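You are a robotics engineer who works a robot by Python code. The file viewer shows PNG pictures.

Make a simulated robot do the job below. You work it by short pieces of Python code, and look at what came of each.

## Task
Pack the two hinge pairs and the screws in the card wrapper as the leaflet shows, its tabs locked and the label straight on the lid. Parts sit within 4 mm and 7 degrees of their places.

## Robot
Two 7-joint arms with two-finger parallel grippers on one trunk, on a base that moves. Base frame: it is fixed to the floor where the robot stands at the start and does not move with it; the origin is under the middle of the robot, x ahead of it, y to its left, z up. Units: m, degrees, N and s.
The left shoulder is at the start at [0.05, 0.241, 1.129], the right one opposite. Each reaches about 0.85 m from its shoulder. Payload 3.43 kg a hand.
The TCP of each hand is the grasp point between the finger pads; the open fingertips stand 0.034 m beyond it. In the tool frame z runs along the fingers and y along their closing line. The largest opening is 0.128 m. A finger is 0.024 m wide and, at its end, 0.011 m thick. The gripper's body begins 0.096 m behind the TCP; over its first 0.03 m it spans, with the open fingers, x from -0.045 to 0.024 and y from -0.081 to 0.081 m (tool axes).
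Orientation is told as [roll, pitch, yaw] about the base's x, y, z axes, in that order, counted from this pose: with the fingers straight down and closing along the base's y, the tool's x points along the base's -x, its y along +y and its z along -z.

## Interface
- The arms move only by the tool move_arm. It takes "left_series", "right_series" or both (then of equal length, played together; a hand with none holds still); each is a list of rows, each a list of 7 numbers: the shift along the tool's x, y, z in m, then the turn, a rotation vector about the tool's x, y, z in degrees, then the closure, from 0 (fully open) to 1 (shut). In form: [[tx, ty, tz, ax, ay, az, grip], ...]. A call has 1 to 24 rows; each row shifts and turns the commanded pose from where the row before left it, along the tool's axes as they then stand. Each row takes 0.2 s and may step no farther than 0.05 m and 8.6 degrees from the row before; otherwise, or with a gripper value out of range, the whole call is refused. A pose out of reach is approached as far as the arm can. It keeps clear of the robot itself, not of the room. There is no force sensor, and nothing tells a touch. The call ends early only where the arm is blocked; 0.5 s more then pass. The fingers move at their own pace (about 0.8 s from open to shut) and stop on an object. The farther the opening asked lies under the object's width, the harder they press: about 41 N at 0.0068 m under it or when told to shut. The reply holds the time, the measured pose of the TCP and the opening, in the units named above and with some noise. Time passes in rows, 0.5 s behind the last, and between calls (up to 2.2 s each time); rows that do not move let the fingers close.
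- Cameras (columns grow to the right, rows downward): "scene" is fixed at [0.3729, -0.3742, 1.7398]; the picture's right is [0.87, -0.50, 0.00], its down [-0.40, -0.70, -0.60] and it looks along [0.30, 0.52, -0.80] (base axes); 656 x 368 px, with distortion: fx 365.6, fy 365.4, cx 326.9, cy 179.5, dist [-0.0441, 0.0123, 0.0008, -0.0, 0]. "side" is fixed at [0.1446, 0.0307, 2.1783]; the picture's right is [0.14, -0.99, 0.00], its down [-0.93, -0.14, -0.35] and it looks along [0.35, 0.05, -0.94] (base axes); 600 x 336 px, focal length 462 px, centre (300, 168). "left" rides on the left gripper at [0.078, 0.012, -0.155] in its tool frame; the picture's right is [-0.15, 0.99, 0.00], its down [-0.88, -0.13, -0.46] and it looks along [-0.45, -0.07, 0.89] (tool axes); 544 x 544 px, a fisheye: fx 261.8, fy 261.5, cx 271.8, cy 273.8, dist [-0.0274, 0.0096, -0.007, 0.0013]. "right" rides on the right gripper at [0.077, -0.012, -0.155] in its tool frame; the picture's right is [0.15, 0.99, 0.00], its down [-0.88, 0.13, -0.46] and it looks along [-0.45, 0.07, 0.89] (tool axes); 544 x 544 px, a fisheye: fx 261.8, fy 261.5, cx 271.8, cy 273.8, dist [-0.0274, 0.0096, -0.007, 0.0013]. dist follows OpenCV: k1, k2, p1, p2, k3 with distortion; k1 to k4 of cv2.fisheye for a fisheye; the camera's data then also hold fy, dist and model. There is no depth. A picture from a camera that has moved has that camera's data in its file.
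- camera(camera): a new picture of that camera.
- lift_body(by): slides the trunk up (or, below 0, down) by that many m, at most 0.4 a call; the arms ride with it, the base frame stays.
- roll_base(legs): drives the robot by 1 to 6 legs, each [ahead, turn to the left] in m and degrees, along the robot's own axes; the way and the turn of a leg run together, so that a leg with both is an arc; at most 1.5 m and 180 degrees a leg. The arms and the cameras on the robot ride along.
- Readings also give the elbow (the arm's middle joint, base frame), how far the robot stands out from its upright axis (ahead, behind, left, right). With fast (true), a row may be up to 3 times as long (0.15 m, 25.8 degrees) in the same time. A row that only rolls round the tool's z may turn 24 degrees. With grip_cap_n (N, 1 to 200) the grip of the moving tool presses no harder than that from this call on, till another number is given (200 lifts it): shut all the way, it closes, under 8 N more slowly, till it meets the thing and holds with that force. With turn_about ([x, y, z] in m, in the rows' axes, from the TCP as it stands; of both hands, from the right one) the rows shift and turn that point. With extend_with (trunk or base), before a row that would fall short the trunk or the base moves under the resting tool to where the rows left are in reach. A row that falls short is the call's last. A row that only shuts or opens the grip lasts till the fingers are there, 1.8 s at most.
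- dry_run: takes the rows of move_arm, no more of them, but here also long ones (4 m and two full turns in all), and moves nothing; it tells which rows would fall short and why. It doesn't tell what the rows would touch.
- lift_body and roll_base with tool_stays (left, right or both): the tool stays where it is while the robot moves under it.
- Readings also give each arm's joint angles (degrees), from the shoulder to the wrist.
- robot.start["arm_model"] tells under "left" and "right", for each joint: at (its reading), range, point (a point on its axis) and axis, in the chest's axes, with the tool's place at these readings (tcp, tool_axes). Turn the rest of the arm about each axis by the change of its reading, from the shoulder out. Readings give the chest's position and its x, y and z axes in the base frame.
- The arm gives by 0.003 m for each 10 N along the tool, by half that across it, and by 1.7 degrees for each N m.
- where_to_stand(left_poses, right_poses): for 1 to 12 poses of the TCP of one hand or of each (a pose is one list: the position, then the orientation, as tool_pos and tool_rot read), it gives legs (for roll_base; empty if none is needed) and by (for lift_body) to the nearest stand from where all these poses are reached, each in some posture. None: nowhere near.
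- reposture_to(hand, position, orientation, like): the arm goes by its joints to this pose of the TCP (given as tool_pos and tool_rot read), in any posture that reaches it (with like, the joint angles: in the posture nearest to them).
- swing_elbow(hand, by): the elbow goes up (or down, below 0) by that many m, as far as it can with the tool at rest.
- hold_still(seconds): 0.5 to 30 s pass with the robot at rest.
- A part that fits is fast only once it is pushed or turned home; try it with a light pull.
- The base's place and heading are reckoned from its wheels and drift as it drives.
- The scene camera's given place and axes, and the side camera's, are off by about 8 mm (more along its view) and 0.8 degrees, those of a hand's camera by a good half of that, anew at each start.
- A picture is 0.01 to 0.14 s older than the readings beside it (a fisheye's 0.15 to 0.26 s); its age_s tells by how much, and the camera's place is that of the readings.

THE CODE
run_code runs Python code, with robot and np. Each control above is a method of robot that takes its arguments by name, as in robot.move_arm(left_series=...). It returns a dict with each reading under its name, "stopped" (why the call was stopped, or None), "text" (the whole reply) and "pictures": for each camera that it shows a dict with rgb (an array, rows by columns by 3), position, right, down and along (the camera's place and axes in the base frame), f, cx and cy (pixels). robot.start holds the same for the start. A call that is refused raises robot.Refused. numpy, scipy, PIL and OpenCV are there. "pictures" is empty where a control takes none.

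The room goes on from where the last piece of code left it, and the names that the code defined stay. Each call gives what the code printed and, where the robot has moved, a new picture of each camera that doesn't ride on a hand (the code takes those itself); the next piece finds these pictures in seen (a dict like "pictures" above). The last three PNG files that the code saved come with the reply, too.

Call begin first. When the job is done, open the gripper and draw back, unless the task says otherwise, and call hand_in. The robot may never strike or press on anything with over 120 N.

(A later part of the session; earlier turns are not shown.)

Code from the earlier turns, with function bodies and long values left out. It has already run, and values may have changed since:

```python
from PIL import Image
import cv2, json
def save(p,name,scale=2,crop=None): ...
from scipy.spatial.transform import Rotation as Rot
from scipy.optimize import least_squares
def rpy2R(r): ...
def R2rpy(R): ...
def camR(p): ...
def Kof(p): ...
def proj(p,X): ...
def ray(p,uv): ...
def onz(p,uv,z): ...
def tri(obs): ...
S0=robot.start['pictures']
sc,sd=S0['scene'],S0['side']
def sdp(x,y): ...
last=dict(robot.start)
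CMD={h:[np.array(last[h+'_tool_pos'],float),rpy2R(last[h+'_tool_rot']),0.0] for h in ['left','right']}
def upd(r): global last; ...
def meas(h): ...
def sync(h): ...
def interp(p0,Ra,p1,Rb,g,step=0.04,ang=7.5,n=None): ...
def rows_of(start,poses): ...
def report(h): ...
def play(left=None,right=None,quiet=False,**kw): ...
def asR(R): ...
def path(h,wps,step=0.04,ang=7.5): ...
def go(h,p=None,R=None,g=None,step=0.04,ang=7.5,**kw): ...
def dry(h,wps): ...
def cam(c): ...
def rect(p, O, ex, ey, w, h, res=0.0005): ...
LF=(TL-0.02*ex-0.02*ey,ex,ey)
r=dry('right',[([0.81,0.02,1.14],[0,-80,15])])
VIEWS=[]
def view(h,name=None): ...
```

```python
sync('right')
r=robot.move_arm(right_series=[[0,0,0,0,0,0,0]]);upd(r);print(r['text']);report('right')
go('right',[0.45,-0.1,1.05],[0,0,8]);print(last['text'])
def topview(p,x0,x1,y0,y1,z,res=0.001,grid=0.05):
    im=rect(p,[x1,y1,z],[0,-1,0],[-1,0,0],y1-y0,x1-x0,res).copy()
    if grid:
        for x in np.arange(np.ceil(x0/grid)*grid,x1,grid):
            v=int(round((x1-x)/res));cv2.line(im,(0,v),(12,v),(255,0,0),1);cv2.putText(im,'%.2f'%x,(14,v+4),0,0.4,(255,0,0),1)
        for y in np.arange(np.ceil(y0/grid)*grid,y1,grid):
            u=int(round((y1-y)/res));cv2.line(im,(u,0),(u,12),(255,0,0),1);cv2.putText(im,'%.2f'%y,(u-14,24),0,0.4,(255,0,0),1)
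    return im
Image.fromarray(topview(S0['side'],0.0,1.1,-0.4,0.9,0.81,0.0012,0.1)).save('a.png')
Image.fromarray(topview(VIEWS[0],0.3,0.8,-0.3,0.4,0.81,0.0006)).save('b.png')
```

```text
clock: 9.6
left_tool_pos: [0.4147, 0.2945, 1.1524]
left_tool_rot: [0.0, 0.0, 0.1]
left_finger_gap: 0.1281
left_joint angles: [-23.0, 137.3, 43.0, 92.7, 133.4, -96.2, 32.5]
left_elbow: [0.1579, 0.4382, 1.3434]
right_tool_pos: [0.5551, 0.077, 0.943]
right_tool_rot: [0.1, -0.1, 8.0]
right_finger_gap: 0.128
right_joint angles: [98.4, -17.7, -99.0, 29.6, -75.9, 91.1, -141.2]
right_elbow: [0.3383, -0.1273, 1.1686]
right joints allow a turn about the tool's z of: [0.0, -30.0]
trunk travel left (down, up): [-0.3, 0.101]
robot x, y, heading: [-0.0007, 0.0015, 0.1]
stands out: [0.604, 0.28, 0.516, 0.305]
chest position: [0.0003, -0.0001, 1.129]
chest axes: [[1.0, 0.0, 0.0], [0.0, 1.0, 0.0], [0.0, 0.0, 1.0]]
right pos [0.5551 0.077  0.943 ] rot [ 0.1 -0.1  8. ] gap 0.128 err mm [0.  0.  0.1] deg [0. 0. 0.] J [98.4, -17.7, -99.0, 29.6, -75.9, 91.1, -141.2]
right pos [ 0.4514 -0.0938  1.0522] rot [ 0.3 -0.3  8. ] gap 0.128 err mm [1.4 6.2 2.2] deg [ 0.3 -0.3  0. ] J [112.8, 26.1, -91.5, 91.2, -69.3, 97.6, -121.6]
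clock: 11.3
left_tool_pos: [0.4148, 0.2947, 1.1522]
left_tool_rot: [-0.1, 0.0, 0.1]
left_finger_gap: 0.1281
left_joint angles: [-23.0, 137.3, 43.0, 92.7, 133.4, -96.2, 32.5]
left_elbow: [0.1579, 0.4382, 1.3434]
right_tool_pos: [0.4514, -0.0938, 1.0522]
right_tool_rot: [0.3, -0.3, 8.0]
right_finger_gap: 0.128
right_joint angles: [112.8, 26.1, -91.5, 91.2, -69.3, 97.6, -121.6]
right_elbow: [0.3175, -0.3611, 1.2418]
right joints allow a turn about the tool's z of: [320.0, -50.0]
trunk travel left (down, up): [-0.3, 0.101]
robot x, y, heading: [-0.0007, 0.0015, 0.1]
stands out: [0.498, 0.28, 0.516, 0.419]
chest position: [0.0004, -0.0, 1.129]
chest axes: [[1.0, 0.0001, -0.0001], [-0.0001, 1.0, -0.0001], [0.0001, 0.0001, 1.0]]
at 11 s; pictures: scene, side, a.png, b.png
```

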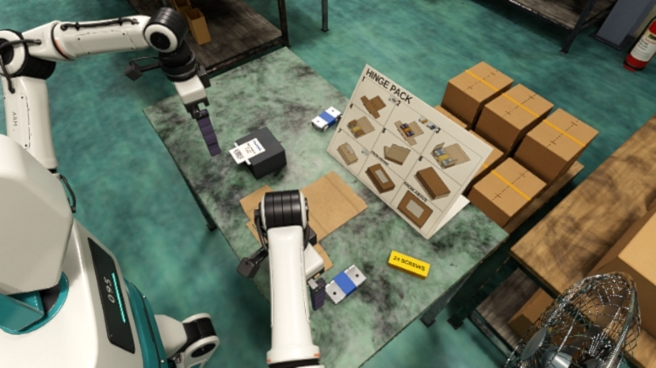

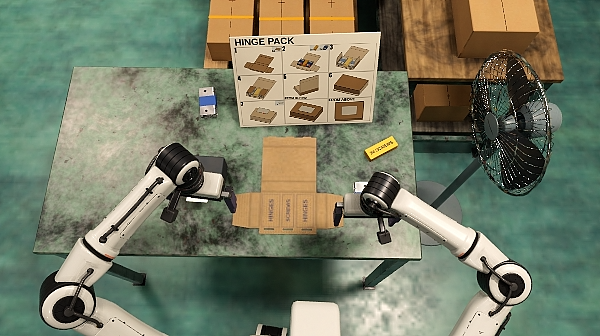

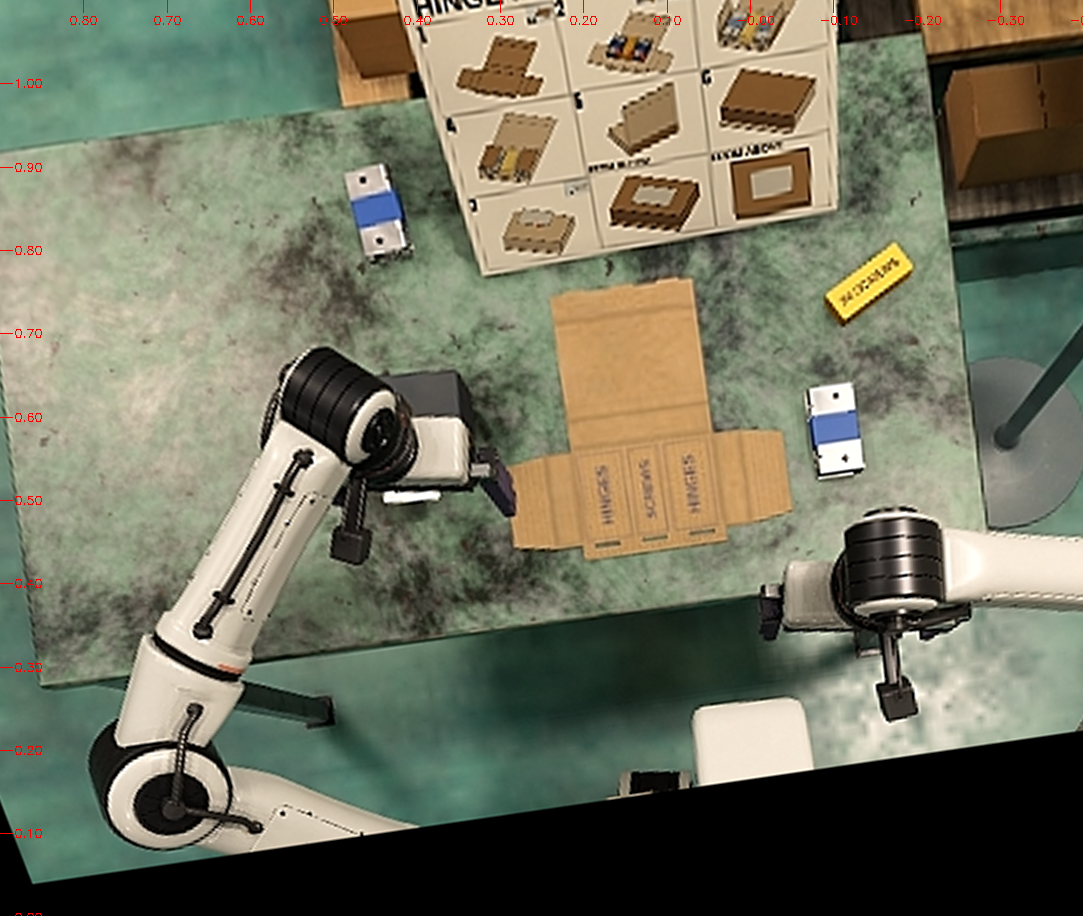

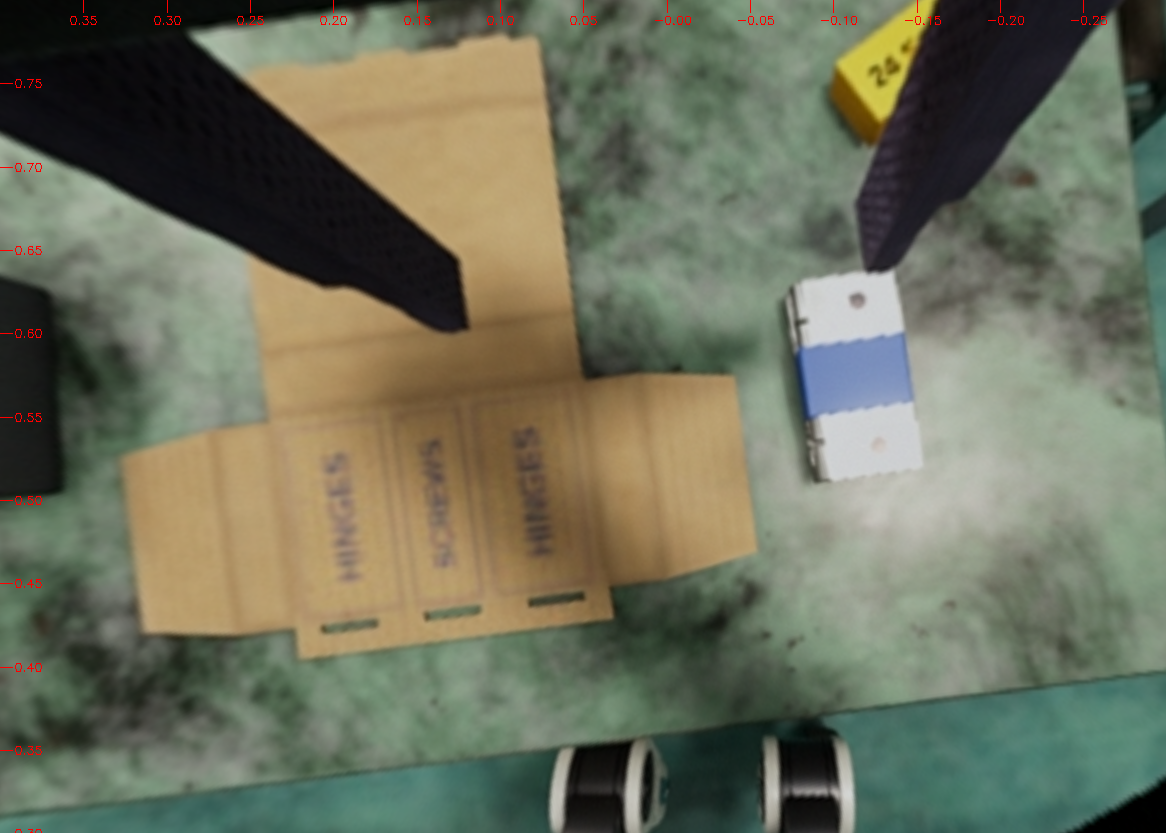

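```python
A,B=VIEWS[0],VIEWS[1]
h2=lambda x,y:(x/2-0.25,y/2-0.25)
for n,a,b in [('nearR',(687,236),(500,199)),('nearL',(907,316),(833,281)),('flapR near',(543,248),(330,241)),('flapR far',(521,402),(315,423)),('flapL near',(969,382),(930,371)),('flapL far',(936,493),(886,515)),('inner R',(644,436),(463,455)),('hinge hole',(402,436),(197,470)),('label',(1056,493),(1045,516))]:
    print(n,tri([(A,h2(*a)),(B,h2(*b))]))
```

```text
nearR (array([0.4383, 0.0227, 0.853 ]), [array([ 0.2, -0.7]), array([-0.2,  0.9])])
nearL (array([0.4144, 0.1908, 0.8484]), [array([ 0.2, -0.5]), array([-0.2,  0.6])])
flapR near (array([ 0.4731, -0.0532,  0.8508]), [array([ 0.1, -0.7]), array([-0. ,  0.8])])
flapR far (array([ 0.565 , -0.0398,  0.8556]), [array([-0. , -0.6]), array([0.1, 0.7])])
flapL near (array([0.4265, 0.2837, 0.8387]), [array([ 0. , -0.1]), array([-0. ,  0.1])])
flapL far (array([0.5233, 0.2975, 0.8388]), [array([-0. , -0.1]), array([0. , 0.1])])
inner R (array([0.5652, 0.0386, 0.848 ]), [array([-0.1, -0.5]), array([0.1, 0.6])])
hinge hole (array([ 0.5974, -0.1005,  0.8761]), [array([-0. , -0.4]), array([0.1, 0.4])])
label (array([0.4669, 0.3613, 0.9142]), [array([-0.2, -0.1]), array([0.2, 0.2])])
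at 11 s; pictures: none, as the robot has not moved
```

```python
print('feet',onz(sd,(368,286),0),onz(sd,(141,280),0))
pr=S0['right']
print('feet r',onz(pr,(355/1.5,283/1.5),0),onz(pr,(630/1.5,302/1.5),0))
for uv in [(232,120),(560,107),(760,160),(1000,295)]: print('edge',onz(A,h2(*uv),0.845))
for uv in [(420,148),(500,178),(580,193)]: print('body',onz(pr,(uv[0]/1.5,uv[1]/1.5),0.845))
for uv in [(400,210),(510,232)]: print('legs',onz(pr,(uv[0]/1.5,uv[1]/1.5),0.3),onz(pr,(uv[0]/1.5,uv[1]/1.5),0.0))
print(robot.where_to_stand(left_poses=[[0.83,0.44,0.88,0,0,10],[0.5,0.17,0.88,0,0,8],[0.45,0.12,0.88,0,0,8]],right_poses=[[0.75,-0.13,0.88,0,0,-50],[0.5,0.11,0.88,0,0,8],[0.75,0.15,0.88,0,-20,8]])['text'])
```

```text
feet [ 0.4274 -0.244   0.    ] [0.3026 0.7963 0.    ]
feet r [ 0.4352 -0.2484  0.    ] [0.3    0.7883 0.    ]
edge [ 0.4112 -0.286   0.845 ]
edge [ 0.3804 -0.0702  0.845 ]
edge [0.3668 0.0535 0.845 ]
edge [0.3438 0.2834 0.845 ]
body [ 0.1083 -0.0972  0.845 ]
body [0.1283 0.0078 0.845 ]
body [0.1173 0.119  0.845 ]
legs [ 0.1731 -0.1236  0.3   ] [ 0.1612 -0.1315  0.    ]
legs [0.1779 0.1721 0.3   ] [0.1674 0.2485 0.    ]
legs: None
by: None
at 11 s; pictures: scene, side
```

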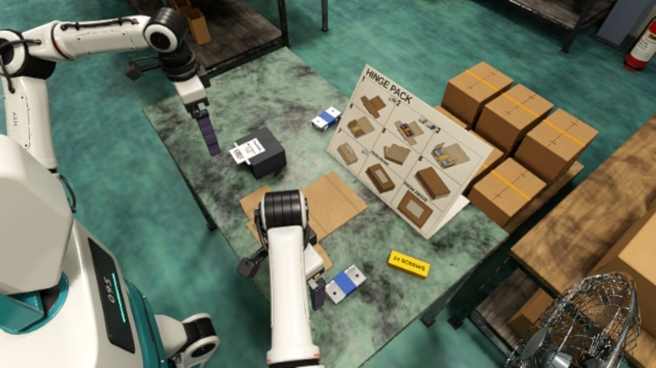

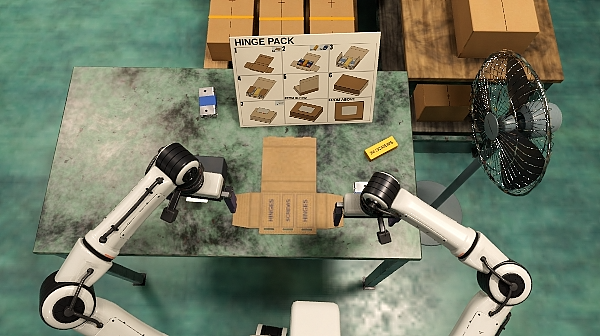

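```python
r=robot.roll_base(legs=[[0,31],[0.146,0],[0,-23.5]]);upd(r);print(r['text'])
r=robot.hold_still(seconds=1);upd(r)
sync('left');sync('right');print(r['text'])
```

```text
clock: 15.5
left_tool_pos: [0.4853, 0.4356, 1.1525]
left_tool_rot: [-0.1, 0.0, 9.1]
left_finger_gap: 0.1281
left_joint angles: [-22.9, 137.4, 43.0, 92.7, 133.4, -96.2, 32.4]
left_elbow: [0.2052, 0.5373, 1.3426]
right_tool_pos: [0.584, 0.058, 1.0525]
right_tool_rot: [0.1, 0.0, 17.2]
right_finger_gap: 0.128
right_joint angles: [112.7, 25.7, -91.5, 90.8, -69.2, 97.9, -121.8]
right_elbow: [0.4913, -0.2235, 1.2402]
trunk travel left (down, up): [-0.3, 0.101]
robot x, y, heading: [0.1214, 0.0776, 9.2]
stands out: [0.499, 0.28, 0.516, 0.417]
chest position: [0.1236, 0.0789, 1.1294]
chest axes: [[0.9874, 0.1581, 0.0002], [-0.1581, 0.9874, -0.0004], [-0.0002, 0.0003, 1.0]]
clock: 16.5
left_tool_pos: [0.4865, 0.4348, 1.1513]
left_tool_rot: [-0.1, 0.0, 9.1]
left_finger_gap: 0.1281
left_joint angles: [-23.0, 137.4, 43.0, 92.6, 133.4, -96.2, 32.5]
left_elbow: [0.2052, 0.5373, 1.3426]
right_tool_pos: [0.5848, 0.0579, 1.0518]
right_tool_rot: [0.1, 0.1, 17.2]
right_finger_gap: 0.128
right_joint angles: [112.7, 25.7, -91.5, 90.8, -69.2, 97.9, -121.8]
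right_elbow: [0.4913, -0.2235, 1.2402]
trunk travel left (down, up): [-0.3, 0.101]
robot x, y, heading: [0.1214, 0.0776, 9.2]
stands out: [0.499, 0.28, 0.516, 0.417]
chest position: [0.1238, 0.0786, 1.1294]
chest axes: [[0.9875, 0.1576, 0.0], [-0.1576, 0.9875, 0.0], [0.0, 0.0, 1.0]]
at 16 s; pictures: scene, side
```

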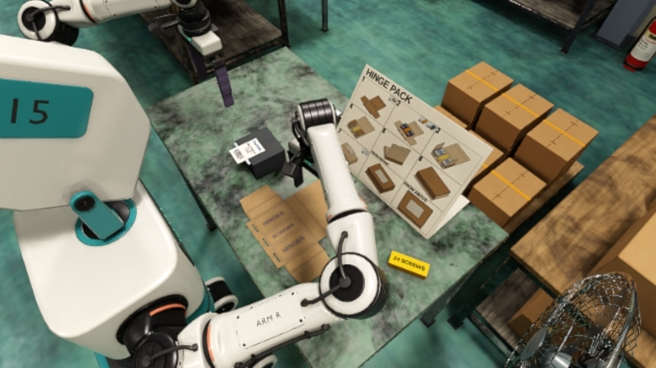

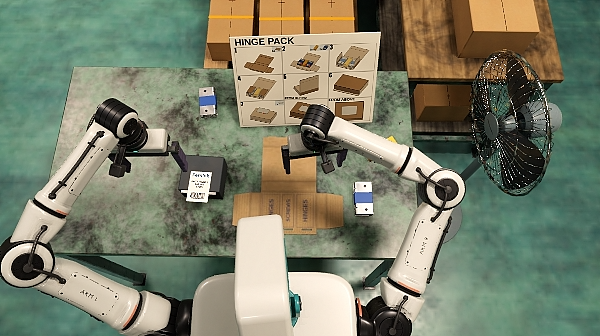

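```python
def play(left=None,right=None,quiet=False,**kw):
    P={h:v for h,v in(('left',left),('right',right)) if v}
    n=max(len(v) for v in P.values())
    for h in P: P[h]=list(P[h])+[P[h][-1]]*(n-len(P[h]))
    for i in range(0,n,24):
        a={h+'_series':rows_of(CMD[h],P[h][i:i+24]) for h in P}
        r=robot.move_arm(**a,**kw);upd(r)
        for h in P: CMD[h]=list(P[h][min(i+23,n-1)])
        extra=[l for l in r['text'].split('\n') if not any(l.startswith(k) for k in('clock','left_','right_','trunk travel','robot x','stands out','chest','left joints allow','right joints allow'))]
        if extra: print('NOTE',extra)
        if r['stopped'] or any('short' in l for l in extra):
            print('STOPPED',r['stopped'])
            upd(robot.hold_still(seconds=0.5))
            for h in P: report(h);sync(h)
            return False
    if not quiet:
        for h in P: report(h)
    return True
def settle(h,tol=0.0006,n=2,quiet=False):
    # free-air only: remove the offset between my idea of the aim and the measured pose
    for i in range(n+1):
        upd(robot.hold_still(seconds=0.5))
        p,R=meas(h);e=np.linalg.norm(p-CMD[h][0]);a=Rot.from_matrix(R.T@CMD[h][1]).magnitude()*57.3
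        if (e<tol and a<0.25) or i==n: break
        t=tuple(CMD[h]);sync(h)
        play(**{h:interp(p,R,t[0],t[1],t[2])},quiet=True)
    if not quiet: report(h)
OLD=VIEWS;VIEWS=[]
for p_,r_ in [([0.58,0.05,1.02],[0,0,10]),([0.55,0.1,0.95],[0,0,10]),([0.68,0.1,0.98],[0,0,10]),([0.62,0.02,0.98],[0,-20,40]),([0.60,-0.08,0.97],[0,0,-30]),([0.66,-0.13,1.0],[0,0,-70]),([0.72,-0.1,1.0],[0,-10,0]),([0.58,0.0,0.98],[25,0,10]),([0.58,-0.05,0.98],[-20,10,10])]:
    if go('right',p_,r_,quiet=True): settle('right')
    view('right')
def sheet(vs,name,s=0.75,nc=3):
    ims=[cv2.resize(v['rgb'],None,fx=s,fy=s,interpolation=cv2.INTER_AREA if s<1 else cv2.INTER_CUBIC) for v in vs]
    while len(ims)%nc: ims.append(ims[0]*0)
    Image.fromarray(np.vstack([np.hstack(ims[i:i+nc]) for i in range(0,len(ims),nc)])).save(name)
sheet(VIEWS,'a.png')
```

```text
right pos [0.5797 0.0472 1.0194] rot [ 0.   0.1 10. ] gap 0.128 err mm [-0.3 -2.8 -0.6] deg [-0.   0.1 -0. ] J [110.4, 28.5, -93.4, 95.7, -71.5, 94.5, -113.5]
right pos [0.5499 0.0995 0.9497] rot [ 0.  0. 10.] gap 0.128 err mm [-0.1 -0.5 -0.3] deg [-0.  0. -0.] J [105.2, 21.1, -97.6, 99.0, -76.3, 85.9, -104.5]
right pos [0.6791 0.0992 0.9805] rot [-0.3 -0.1 10. ] gap 0.128 err mm [-0.9 -0.8  0.5] deg [-0.3 -0.2 -0. ] J [103.5, 12.2, -96.4, 63.7, -76.9, 92.8, -129.9]
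right pos [0.6205 0.0179 0.98  ] rot [  0.1 -20.1  40.3] gap 0.128 err mm [ 0.5 -2.1  0. ] deg [ 0.1 -0.   0.3] J [105.0, 45.1, -94.6, 111.8, -89.6, 75.3, -143.5]
right pos [ 0.5997 -0.0802  0.9689] rot [ -0.1  -0.1 -30.1] gap 0.128 err mm [-0.3 -0.2 -1.1] deg [-0.1 -0.  -0.1] J [108.6, 49.6, -100.2, 105.0, -77.5, 91.0, -86.4]
right pos [ 0.6587 -0.1289  0.9996] rot [  0.    0.1 -70.3] gap 0.128 err mm [-1.3  1.1 -0.4] deg [ 0.1  0.  -0.3] J [111.5, 49.5, -101.9, 89.5, -76.1, 94.7, -61.5]
right pos [ 0.7182 -0.1003  0.9997] rot [ 0.  -9.6  0.3] gap 0.128 err mm [-1.8 -0.3 -0.3] deg [-0.   0.4  0.3] J [108.6, 43.4, -99.3, 83.2, -84.3, 88.7, -132.1]
right pos [0.58   0.0001 0.9806] rot [24.9 -0.2  9.7] gap 0.128 err mm [0.  0.1 0.6] deg [-0.1 -0.2 -0.3] J [101.3, 53.4, -91.7, 106.8, -66.4, 75.3, -128.4]
right pos [ 0.5822 -0.0494  0.9786] rot [-20.1  10.2  10.3] gap 0.128 err mm [ 2.2  0.6 -1.4] deg [-0.1  0.2  0.3] J [113.8, 28.0, -109.5, 94.7, -71.2, 103.4, -121.6]
at 57 s; pictures: scene, side, a.png
```

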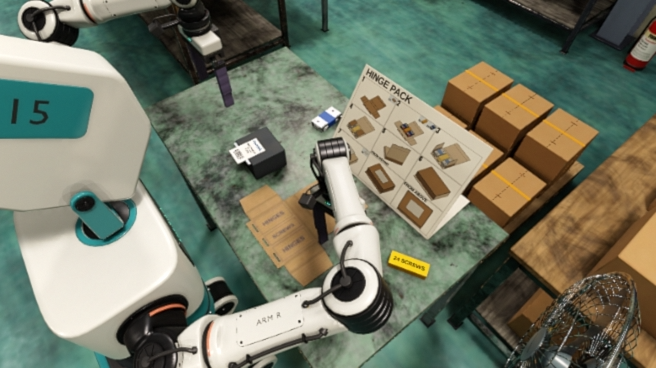

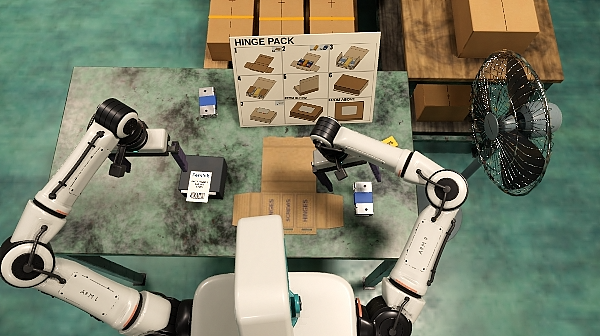

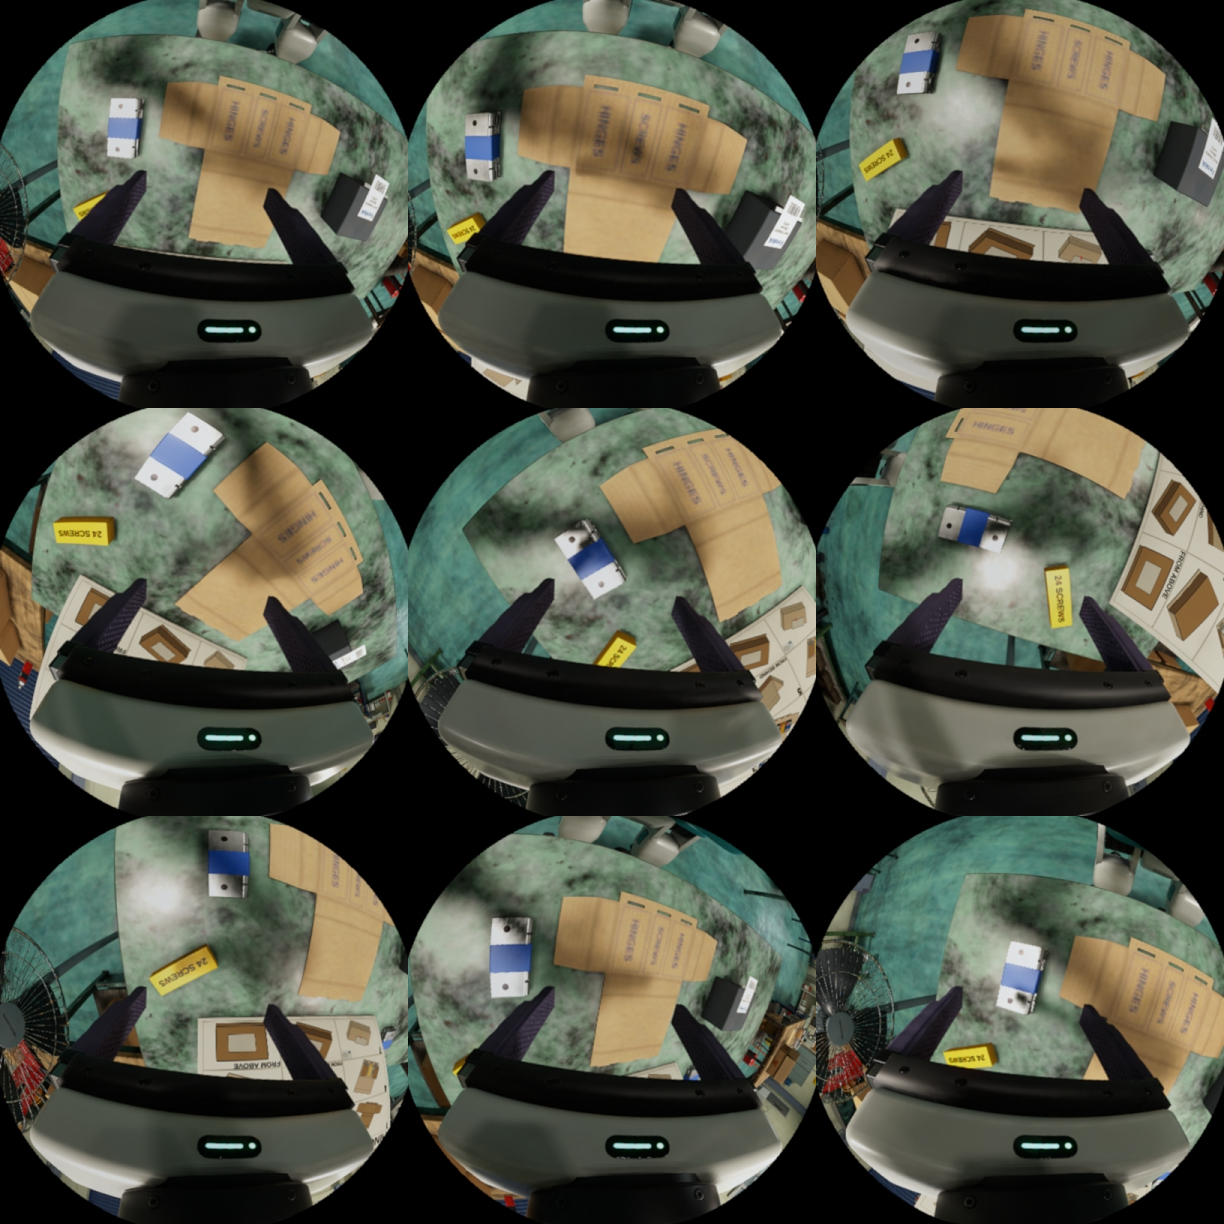

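```python
go('right',[0.55,-0.2,1.05],[0,0,10])
for i in range(3):
    upd(robot.hold_still(seconds=0.5));report('right')
for i in range(2):
    upd(robot.move_arm(right_series=[[0,0,0,0,0,0,0]]));report('right')
for i in range(3):
    upd(robot.move_arm(right_series=[[0,0.001,0,0,0,0,0]]));report('right')
for i in range(3):
    upd(robot.move_arm(right_series=[[0,-0.001,0,0,0,0,0]]));report('right')
for p_,r_ in [([0.55,0.36,1.03],[0,0,8]),([0.55,0.2,1.0],[0,0,8]),([0.55,0.12,0.95],[0,0,8]),([0.66,0.2,1.0],[0,-15,-25]),([0.6,0.25,1.0],[0,0,50]),([0.58,0.25,1.0],[-25,0,8]),([0.55,0.3,1.02],[20,10,8]),([0.70,0.45,1.0],[0,-15,8])]:
    go('left',p_,r_,quiet=True);upd(robot.hold_still(seconds=0.5));report('left')
    view('left')
sheet(VIEWS[9:],'a.png')
```

```text
right pos [ 0.5533 -0.1993  1.0465] rot [ 0.5  0.  10.7] gap 0.128 err mm [ 3.3  0.7 -3.5] deg [0.5 0.1 0.7] J [125.2, 69.5, -102.3, 110.7, -70.7, 104.7, -139.0]
right pos [ 0.5535 -0.199   1.0462] rot [ 0.2  0.2 10.5] gap 0.128 err mm [ 3.5  1.  -3.8] deg [0.2 0.2 0.5] J [125.2, 69.2, -102.4, 110.6, -70.7, 104.8, -138.8]
right pos [ 0.5535 -0.199   1.0461] rot [ 0.2  0.2 10.5] gap 0.128 err mm [ 3.5  1.  -3.9] deg [0.2 0.2 0.5] J [125.2, 69.2, -102.4, 110.6, -70.7, 104.8, -138.8]
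right pos [ 0.5535 -0.1989  1.0461] rot [ 0.2  0.2 10.5] gap 0.128 err mm [ 3.5  1.1 -3.9] deg [0.2 0.2 0.5] J [125.2, 69.2, -102.4, 110.6, -70.7, 104.8, -138.8]
right pos [ 0.5535 -0.1989  1.0461] rot [ 0.2  0.2 10.5] gap 0.128 err mm [ 3.5  1.1 -3.9] deg [0.2 0.2 0.5] J [125.2, 69.2, -102.4, 110.6, -70.7, 104.8, -138.8]
right pos [ 0.5535 -0.1989  1.0462] rot [ 0.2  0.2 10.5] gap 0.128 err mm [ 3.5  1.1 -3.8] deg [0.2 0.2 0.5] J [125.2, 69.2, -102.4, 110.6, -70.7, 104.8, -138.8]
right pos [ 0.5535 -0.199   1.0461] rot [ 0.2  0.2 10.5] gap 0.128 err mm [ 3.5  1.  -3.9] deg [0.2 0.2 0.5] J [125.2, 69.2, -102.4, 110.6, -70.7, 104.8, -138.8]
right pos [ 0.5535 -0.199   1.0461] rot [ 0.2  0.2 10.5] gap 0.128 err mm [ 3.5  1.  -3.9] deg [0.2 0.2 0.5] J [125.2, 69.2, -102.4, 110.6, -70.7, 104.8, -138.8]
right pos [ 0.5526 -0.1967  1.046 ] rot [ 0.2  0.2 10.4] gap 0.128 err mm [ 2.6  3.3 -4. ] deg [0.2 0.2 0.4] J [125.2, 69.1, -102.4, 110.8, -70.6, 104.7, -138.5]
right pos [ 0.553  -0.1979  1.0468] rot [ 0.2  0.2 10.5] gap 0.128 err mm [ 3.   2.1 -3.2] deg [0.2 0.2 0.5] J [125.2, 69.2, -102.3, 110.8, -70.6, 104.9, -138.6]
right pos [ 0.5539 -0.1997  1.0479] rot [ 0.2  0.2 10.5] gap 0.128 err mm [ 3.9  0.3 -2.1] deg [0.2 0.2 0.5] J [125.3, 69.3, -102.3, 110.7, -70.7, 105.0, -138.8]
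right pos [ 0.5522 -0.2016  1.0487] rot [ 0.2  0.2 10.5] gap 0.128 err mm [ 2.2 -1.6 -1.3] deg [0.2 0.2 0.5] J [125.3, 69.7, -102.2, 110.8, -70.7, 105.2, -139.0]
left pos [0.5494 0.363  1.0315] rot [-0.2 -0.2  8.1] gap 0.1281 err mm [-0.6  3.   1.5] deg [-0.2 -0.2  0.1] J [-45.4, 143.4, 53.3, 96.0, 123.8, -81.2, 44.3]
NOTE ['left hand out of reach, approached as far as the arm can: row 3 (row 3: joint 1, 2 at its end (1 is at the shoulder); short by 0.02 m and 0.0 degrees)']
STOPPED None
left pos [0.5471 0.2848 1.0186] rot [ 0.2 -0.1  8.1] gap 0.1281 err mm [-2.9 84.8 18.6] deg [ 0.2 -0.1  0.1] J [-65.8, 146.9, 81.0, 97.1, 110.4, -92.2, 61.8]
left pos [0.5471 0.2848 1.0187] rot [ 0.2 -0.1  8.1] gap 0.1281 err mm [0.  0.  0.1] deg [0. 0. 0.] J [-65.8, 146.9, 81.0, 97.1, 110.4, -92.1, 61.8]
NOTE ['left hand out of reach, approached as far as the arm can: row 1 (row 1: joint 1, 2 at its end (1 is at the shoulder); short by 0.031 m and 0.0 degrees)']
STOPPED None
left pos [0.5465 0.2841 1.0166] rot [ 0.2 -0.1  8.1] gap 0.1281 err mm [ -3.5 164.1  66.6] deg [ 0.2 -0.1  0.1] J [-65.8, 147.0, 81.0, 97.3, 110.3, -92.0, 62.0]
left pos [0.5465 0.2841 1.0166] rot [ 0.2 -0.1  8.1] gap 0.1281 err mm [0. 0. 0.] deg [0. 0. 0.] J [-65.8, 147.0, 81.0, 97.3, 110.3, -92.0, 62.0]
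NOTE ['left hand out of reach, approached as far as the arm can: row 1 (row 1: joint 1, 2 at its end (1 is at the shoulder); short by 0.027 m and 6.0 degrees)']
STOPPED None
left pos [0.5487 0.2815 1.0172] rot [-0.4 -0.9  7.1] gap 0.1281 err mm [-111.3   81.5   17.2] deg [ 1.8 14.2 31.9] J [-65.9, 146.7, 81.2, 97.8, 109.9, -91.2, 61.3]
left pos [0.5487 0.2816 1.0172] rot [-0.4 -0.9  7.1] gap 0.1281 err mm [0.  0.1 0. ] deg [0. 0. 0.] J [-65.9, 146.7, 81.2, 97.8, 109.9, -91.2, 61.3]
NOTE ['left hand out of reach, approached as far as the arm can: row 1 (row 1: joint 1, 2 at its end (1 is at the shoulder); short by 0.009 m and 5.0 degrees)']
STOPPED None
left pos [0.5494 0.283  1.0151] rot [-0.8 -0.8  9. ] gap 0.1281 err mm [-50.6  33.   15.1] deg [ -0.3  -1.1 -41. ] J [-65.9, 146.7, 80.8, 97.6, 110.0, -90.8, 63.0]
left pos [0.5494 0.283  1.0151] rot [-0.8 -0.8  9. ] gap 0.1281 err mm [0. 0. 0.] deg [0. 0. 0.] J [-65.9, 146.7, 80.8, 97.6, 110.0, -90.8, 63.0]
left pos [0.5806 0.2468 1.0017] rot [-24.8  -0.1   8.1] gap 0.1281 err mm [ 0.6 -3.2  1.7] deg [ 0.2 -0.1  0.1] J [-66.9, 141.0, 73.6, 95.1, 123.7, -67.9, 48.6]
NOTE ['left hand out of reach, approached as far as the arm can: row 3 (row 3: joint 1, 2 at its end (1 is at the shoulder); short by 0.008 m and 6.0 degrees)']
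STOPPED None
left pos [0.571  0.2637 1.0073] rot [-12.    2.7   7.1] gap 0.1281 err mm [ 21.  -36.3 -12.7] deg [-30.6 -11.2   2.7] J [-66.0, 146.5, 76.1, 91.2, 119.1, -81.5, 52.8]
left pos [0.571  0.2637 1.0072] rot [-12.1   2.7   7.1] gap 0.1281 err mm [ 0.   0.  -0.1] deg [-0.1 -0.   0. ] J [-66.0, 146.5, 76.1, 91.2, 119.1, -81.5, 52.8]
left pos [0.6981 0.4466 0.9949] rot [  0.3 -14.7   8.1] gap 0.1281 err mm [-1.9 -3.4 -5.1] deg [0.2 0.3 0.2] J [-65.2, 145.8, 63.4, 68.7, 105.9, -74.0, 29.1]
at 81 s; pictures: scene, side, a.png
```

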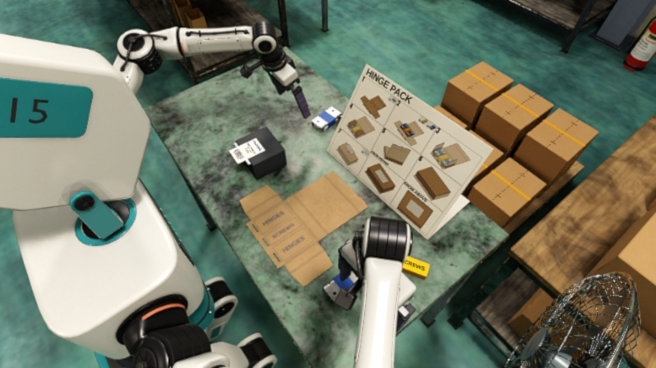

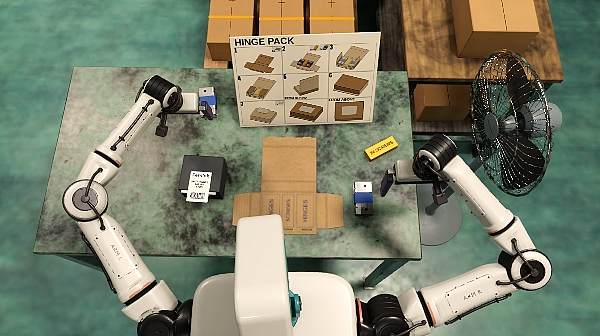

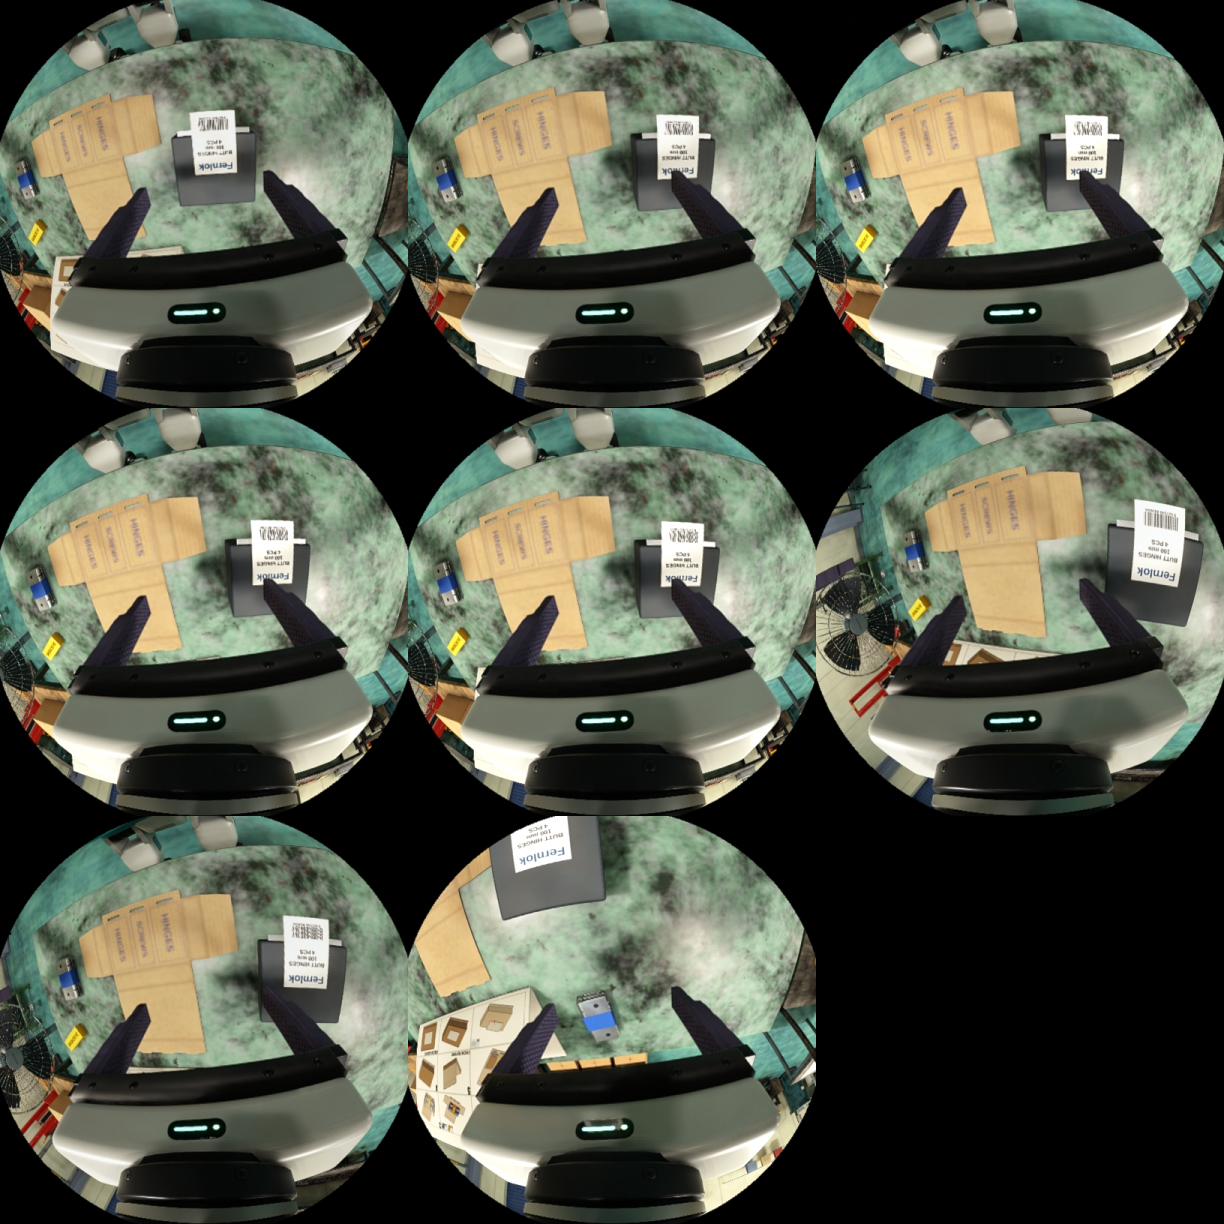

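```python
AM=robot.start['arm_model']
def chest(): return np.array(last['chest position']),np.array(last['chest axes']).T
def fk(h,q,allp=False,ch=None):
    m=AM[h];R=np.eye(3);t=np.zeros(3);pts=[]
    for i in range(7):
        a=np.array(m['axis'][i]);a=a/np.linalg.norm(a);pt=np.array(m['point'][i])
        pts.append(R@pt+t)
        Ri=Rot.from_rotvec(a*np.radians(q[i]-m['at'][i])).as_matrix()
        t=t+R@(pt-Ri@pt);R=R@Ri
    p=R@np.array(m['tcp'])+t;Rt=R@np.array(m['tool_axes']).T
    c,C=ch if ch else chest()
    if allp: return c+C@p,C@Rt,np.array([c+C@x for x in pts])
    return c+C@p,C@Rt
def ik(h,p,R,q0,w=0.0003,ch=None):
    R=asR(R);rg=np.array(AM[h]['range']);q0=np.clip(q0,rg[:,0]+1.1,rg[:,1]-1.1)
    def f(q):
        a,Aa=fk(h,q,ch=ch);return np.r_[(a-p)*10,Rot.from_matrix(Aa@R.T).as_rotvec()*2,(q-q0)*w]
    s=least_squares(f,q0,bounds=(rg[:,0]+1,rg[:,1]-1),max_nfev=60)
    return s.x,np.linalg.norm(s.fun[:3])/10,np.linalg.norm(s.fun[3:6])/2*57.3
for h in['left','right']:
    print(fk(h,last[h+'_joint angles'])[0],last[h+'_tool_pos'])
for q0 in ([110,35,-100,90,110,-80,30],[110,35,100,90,70,90,110],[110,35,90,90,-110,-90,-70],[110,35,-90,90,-70,90,-110]):
    q,e,a=ik('left',np.array([0.62,0.42,1.08]),[0,0,8],np.array(q0,float));print(np.round(q),e,a,fk('left',q,True)[2][3])
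```

```text
[0.6984 0.447  0.9959] [0.6981, 0.4466, 0.9951]
[ 0.5523 -0.2008  1.0483] [0.5524, -0.2011, 1.0486]
[ 118.   34. -104.   68.  111. -101.   31.] 8.528476506977816e-06 0.0036441254414726946 [0.3435 0.5195 1.2525]
[134. -22. 137.  68.  43.  86. 153.] 3.044323138156346e-05 0.012206395323371354 [0.3668 0.2581 1.3238]
[ 134.  -22.  137.   68. -137.  -86.  -27.] 3.443822884533284e-05 0.013424673095705006 [0.3668 0.2582 1.3237]
[ 113.   35.  -94.   68.  -76.  105. -147.] 1.5328533630078215e-05 0.005542312286396274 [0.3504 0.5237 1.2322]
at 81 s; pictures: none, as the robot has not moved
```

```python
def repo(h,p,R,like=None):
    R=asR(R);a=dict(hand=h,position=[float(x) for x in p],orientation=[float(x) for x in R2rpy(R)])
    a['like']=[float(x) for x in (like if like is not None else last[h+'_joint angles'])]
    r=robot.reposture_to(**a);upd(r)
    if r['stopped']: print('STOPPED',r['text'])
    CMD[h][0]=np.array(p,float);CMD[h][1]=R
    upd(robot.hold_still(seconds=0.5));report(h)
go('left',[0.55,0.5,1.12],[0,0,8])
q,e,a=ik('left',np.array([0.53,0.5,1.12]),[0,0,8],np.array([118,34,-104,68,111,-101,31.]));print(q,e)
repo('left',[0.53,0.5,1.12],[0,0,8],q)
repo('right',[0.55,-0.2,1.06],[0,0,8])
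```

```text
left pos [0.5512 0.4975 1.12  ] rot [0.  0.2 8. ] gap 0.1281 err mm [ 1.2 -2.5  0. ] deg [-0.   0.2 -0. ] J [-44.6, 134.2, 60.1, 75.7, 118.0, -102.4, 23.7]
[ 127.1959   52.4129 -103.2287   81.442   110.0139 -109.6282   28.8069] 6.646177381917383e-06
left pos [0.5305 0.4995 1.1199] rot [-0.1  0.   8. ] gap 0.1281 err mm [ 0.5 -0.5 -0.1] deg [-0.1 -0.   0. ] J [128.4, 52.2, -105.3, 81.4, 111.0, -108.6, 28.5]
right pos [ 0.5508 -0.1998  1.0597] rot [0.2 0.3 8.1] gap 0.128 err mm [ 0.8  0.2 -0.3] deg [0.2 0.3 0.1] J [125.6, 69.0, -100.2, 109.8, -69.6, 107.3, -136.2]
at 90 s; pictures: scene, side
```

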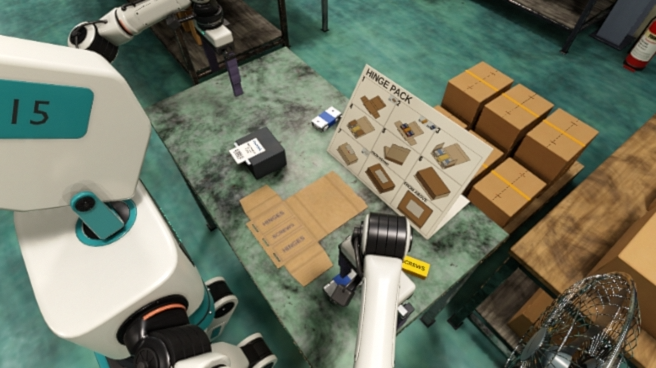

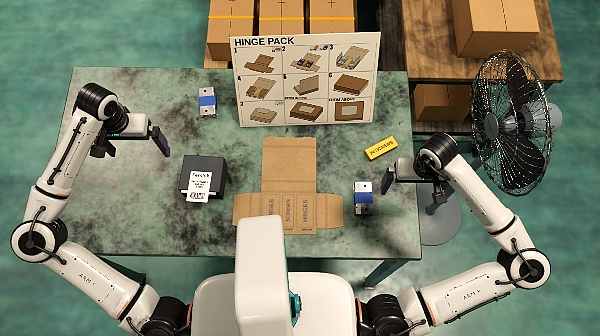

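```python
VIEWS=[v for i,v in enumerate(VIEWS) if i not in(11,12,13)]
n0=len(VIEWS)
for p_,r_ in [([0.55,0.3,1.04],[0,0,8]),([0.55,0.12,0.96],[0,0,8]),([0.66,0.2,1.0],[0,-15,-25]),([0.55,0.18,0.98],[0,0,-80]),([0.6,0.22,1.0],[0,0,60]),([0.58,0.25,1.0],[-25,0,8]),([0.55,0.25,1.02],[15,10,8]),([0.76,0.46,0.98],[0,-25,12]),([0.72,0.52,0.98],[0,-25,-20])]:
    ok=go('left',p_,r_,quiet=True);upd(robot.hold_still(seconds=0.5));report('left')
    view('left')
    if not ok: break
sheet(VIEWS[n0:],'a.png')
```

```text
left pos [0.5522 0.297  1.0407] rot [ 0.  -0.1  8.1] gap 0.1281 err mm [ 2.2 -3.   0.7] deg [ 0.  -0.1  0.1] J [119.9, 33.1, -103.6, 94.4, 114.9, -91.6, 57.6]
left pos [0.5528 0.1235 0.9595] rot [-0.1 -0.1  8.2] gap 0.1281 err mm [ 2.8  3.5 -0.5] deg [-0.1 -0.1  0.2] J [112.5, 6.7, -105.5, 87.3, 113.4, -79.3, 74.3]
left pos [0.6599 0.1993 1.0008] rot [  0.3 -15.1 -25. ] gap 0.1281 err mm [-0.1 -0.7  0.8] deg [ 0.2 -0.2  0.1] J [110.6, 18.3, -101.7, 80.8, 102.9, -75.0, 27.2]
left pos [0.5508 0.1823 0.9814] rot [ -0.1   0.  -80. ] gap 0.1281 err mm [0.8 2.3 1.4] deg [-0.   0.1 -0. ] J [109.4, 17.5, -98.2, 92.6, 108.4, -87.1, -15.8]
left pos [0.601  0.2194 1.003 ] rot [-0.1  0.3 59.9] gap 0.1281 err mm [ 1.  -0.6  3. ] deg [-0.3  0.1 -0.1] J [119.6, 15.1, -113.7, 80.6, 121.1, -81.3, 107.9]
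left pos [0.5812 0.2501 1.002 ] rot [-25.2  -0.1   8.3] gap 0.1281 err mm [1.2 0.1 2. ] deg [-0.2 -0.1  0.3] J [109.6, 40.4, -101.7, 95.3, 120.9, -70.1, 49.8]
left pos [0.5508 0.2491 1.0223] rot [14.8  9.9  8.1] gap 0.1281 err mm [ 0.8 -0.9  2.3] deg [-0.2 -0.1  0.1] J [118.5, 12.7, -109.9, 79.2, 120.4, -101.4, 57.6]
left pos [0.76   0.4593 0.9791] rot [  0.2 -24.9  11.8] gap 0.1281 err mm [ 0.  -0.7 -0.9] deg [ 0.2  0.1 -0.1] J [107.9, 31.3, -112.5, 61.3, 96.3, -65.0, 32.5]
left pos [0.7207 0.5205 0.9785] rot [  0.  -25.3 -19.9] gap 0.1281 err mm [ 0.7  0.5 -1.5] deg [-0.1 -0.3  0.1] J [103.9, 45.3, -103.9, 61.2, 106.9, -66.8, -15.4]
at 117 s; pictures: scene, side, a.png
```

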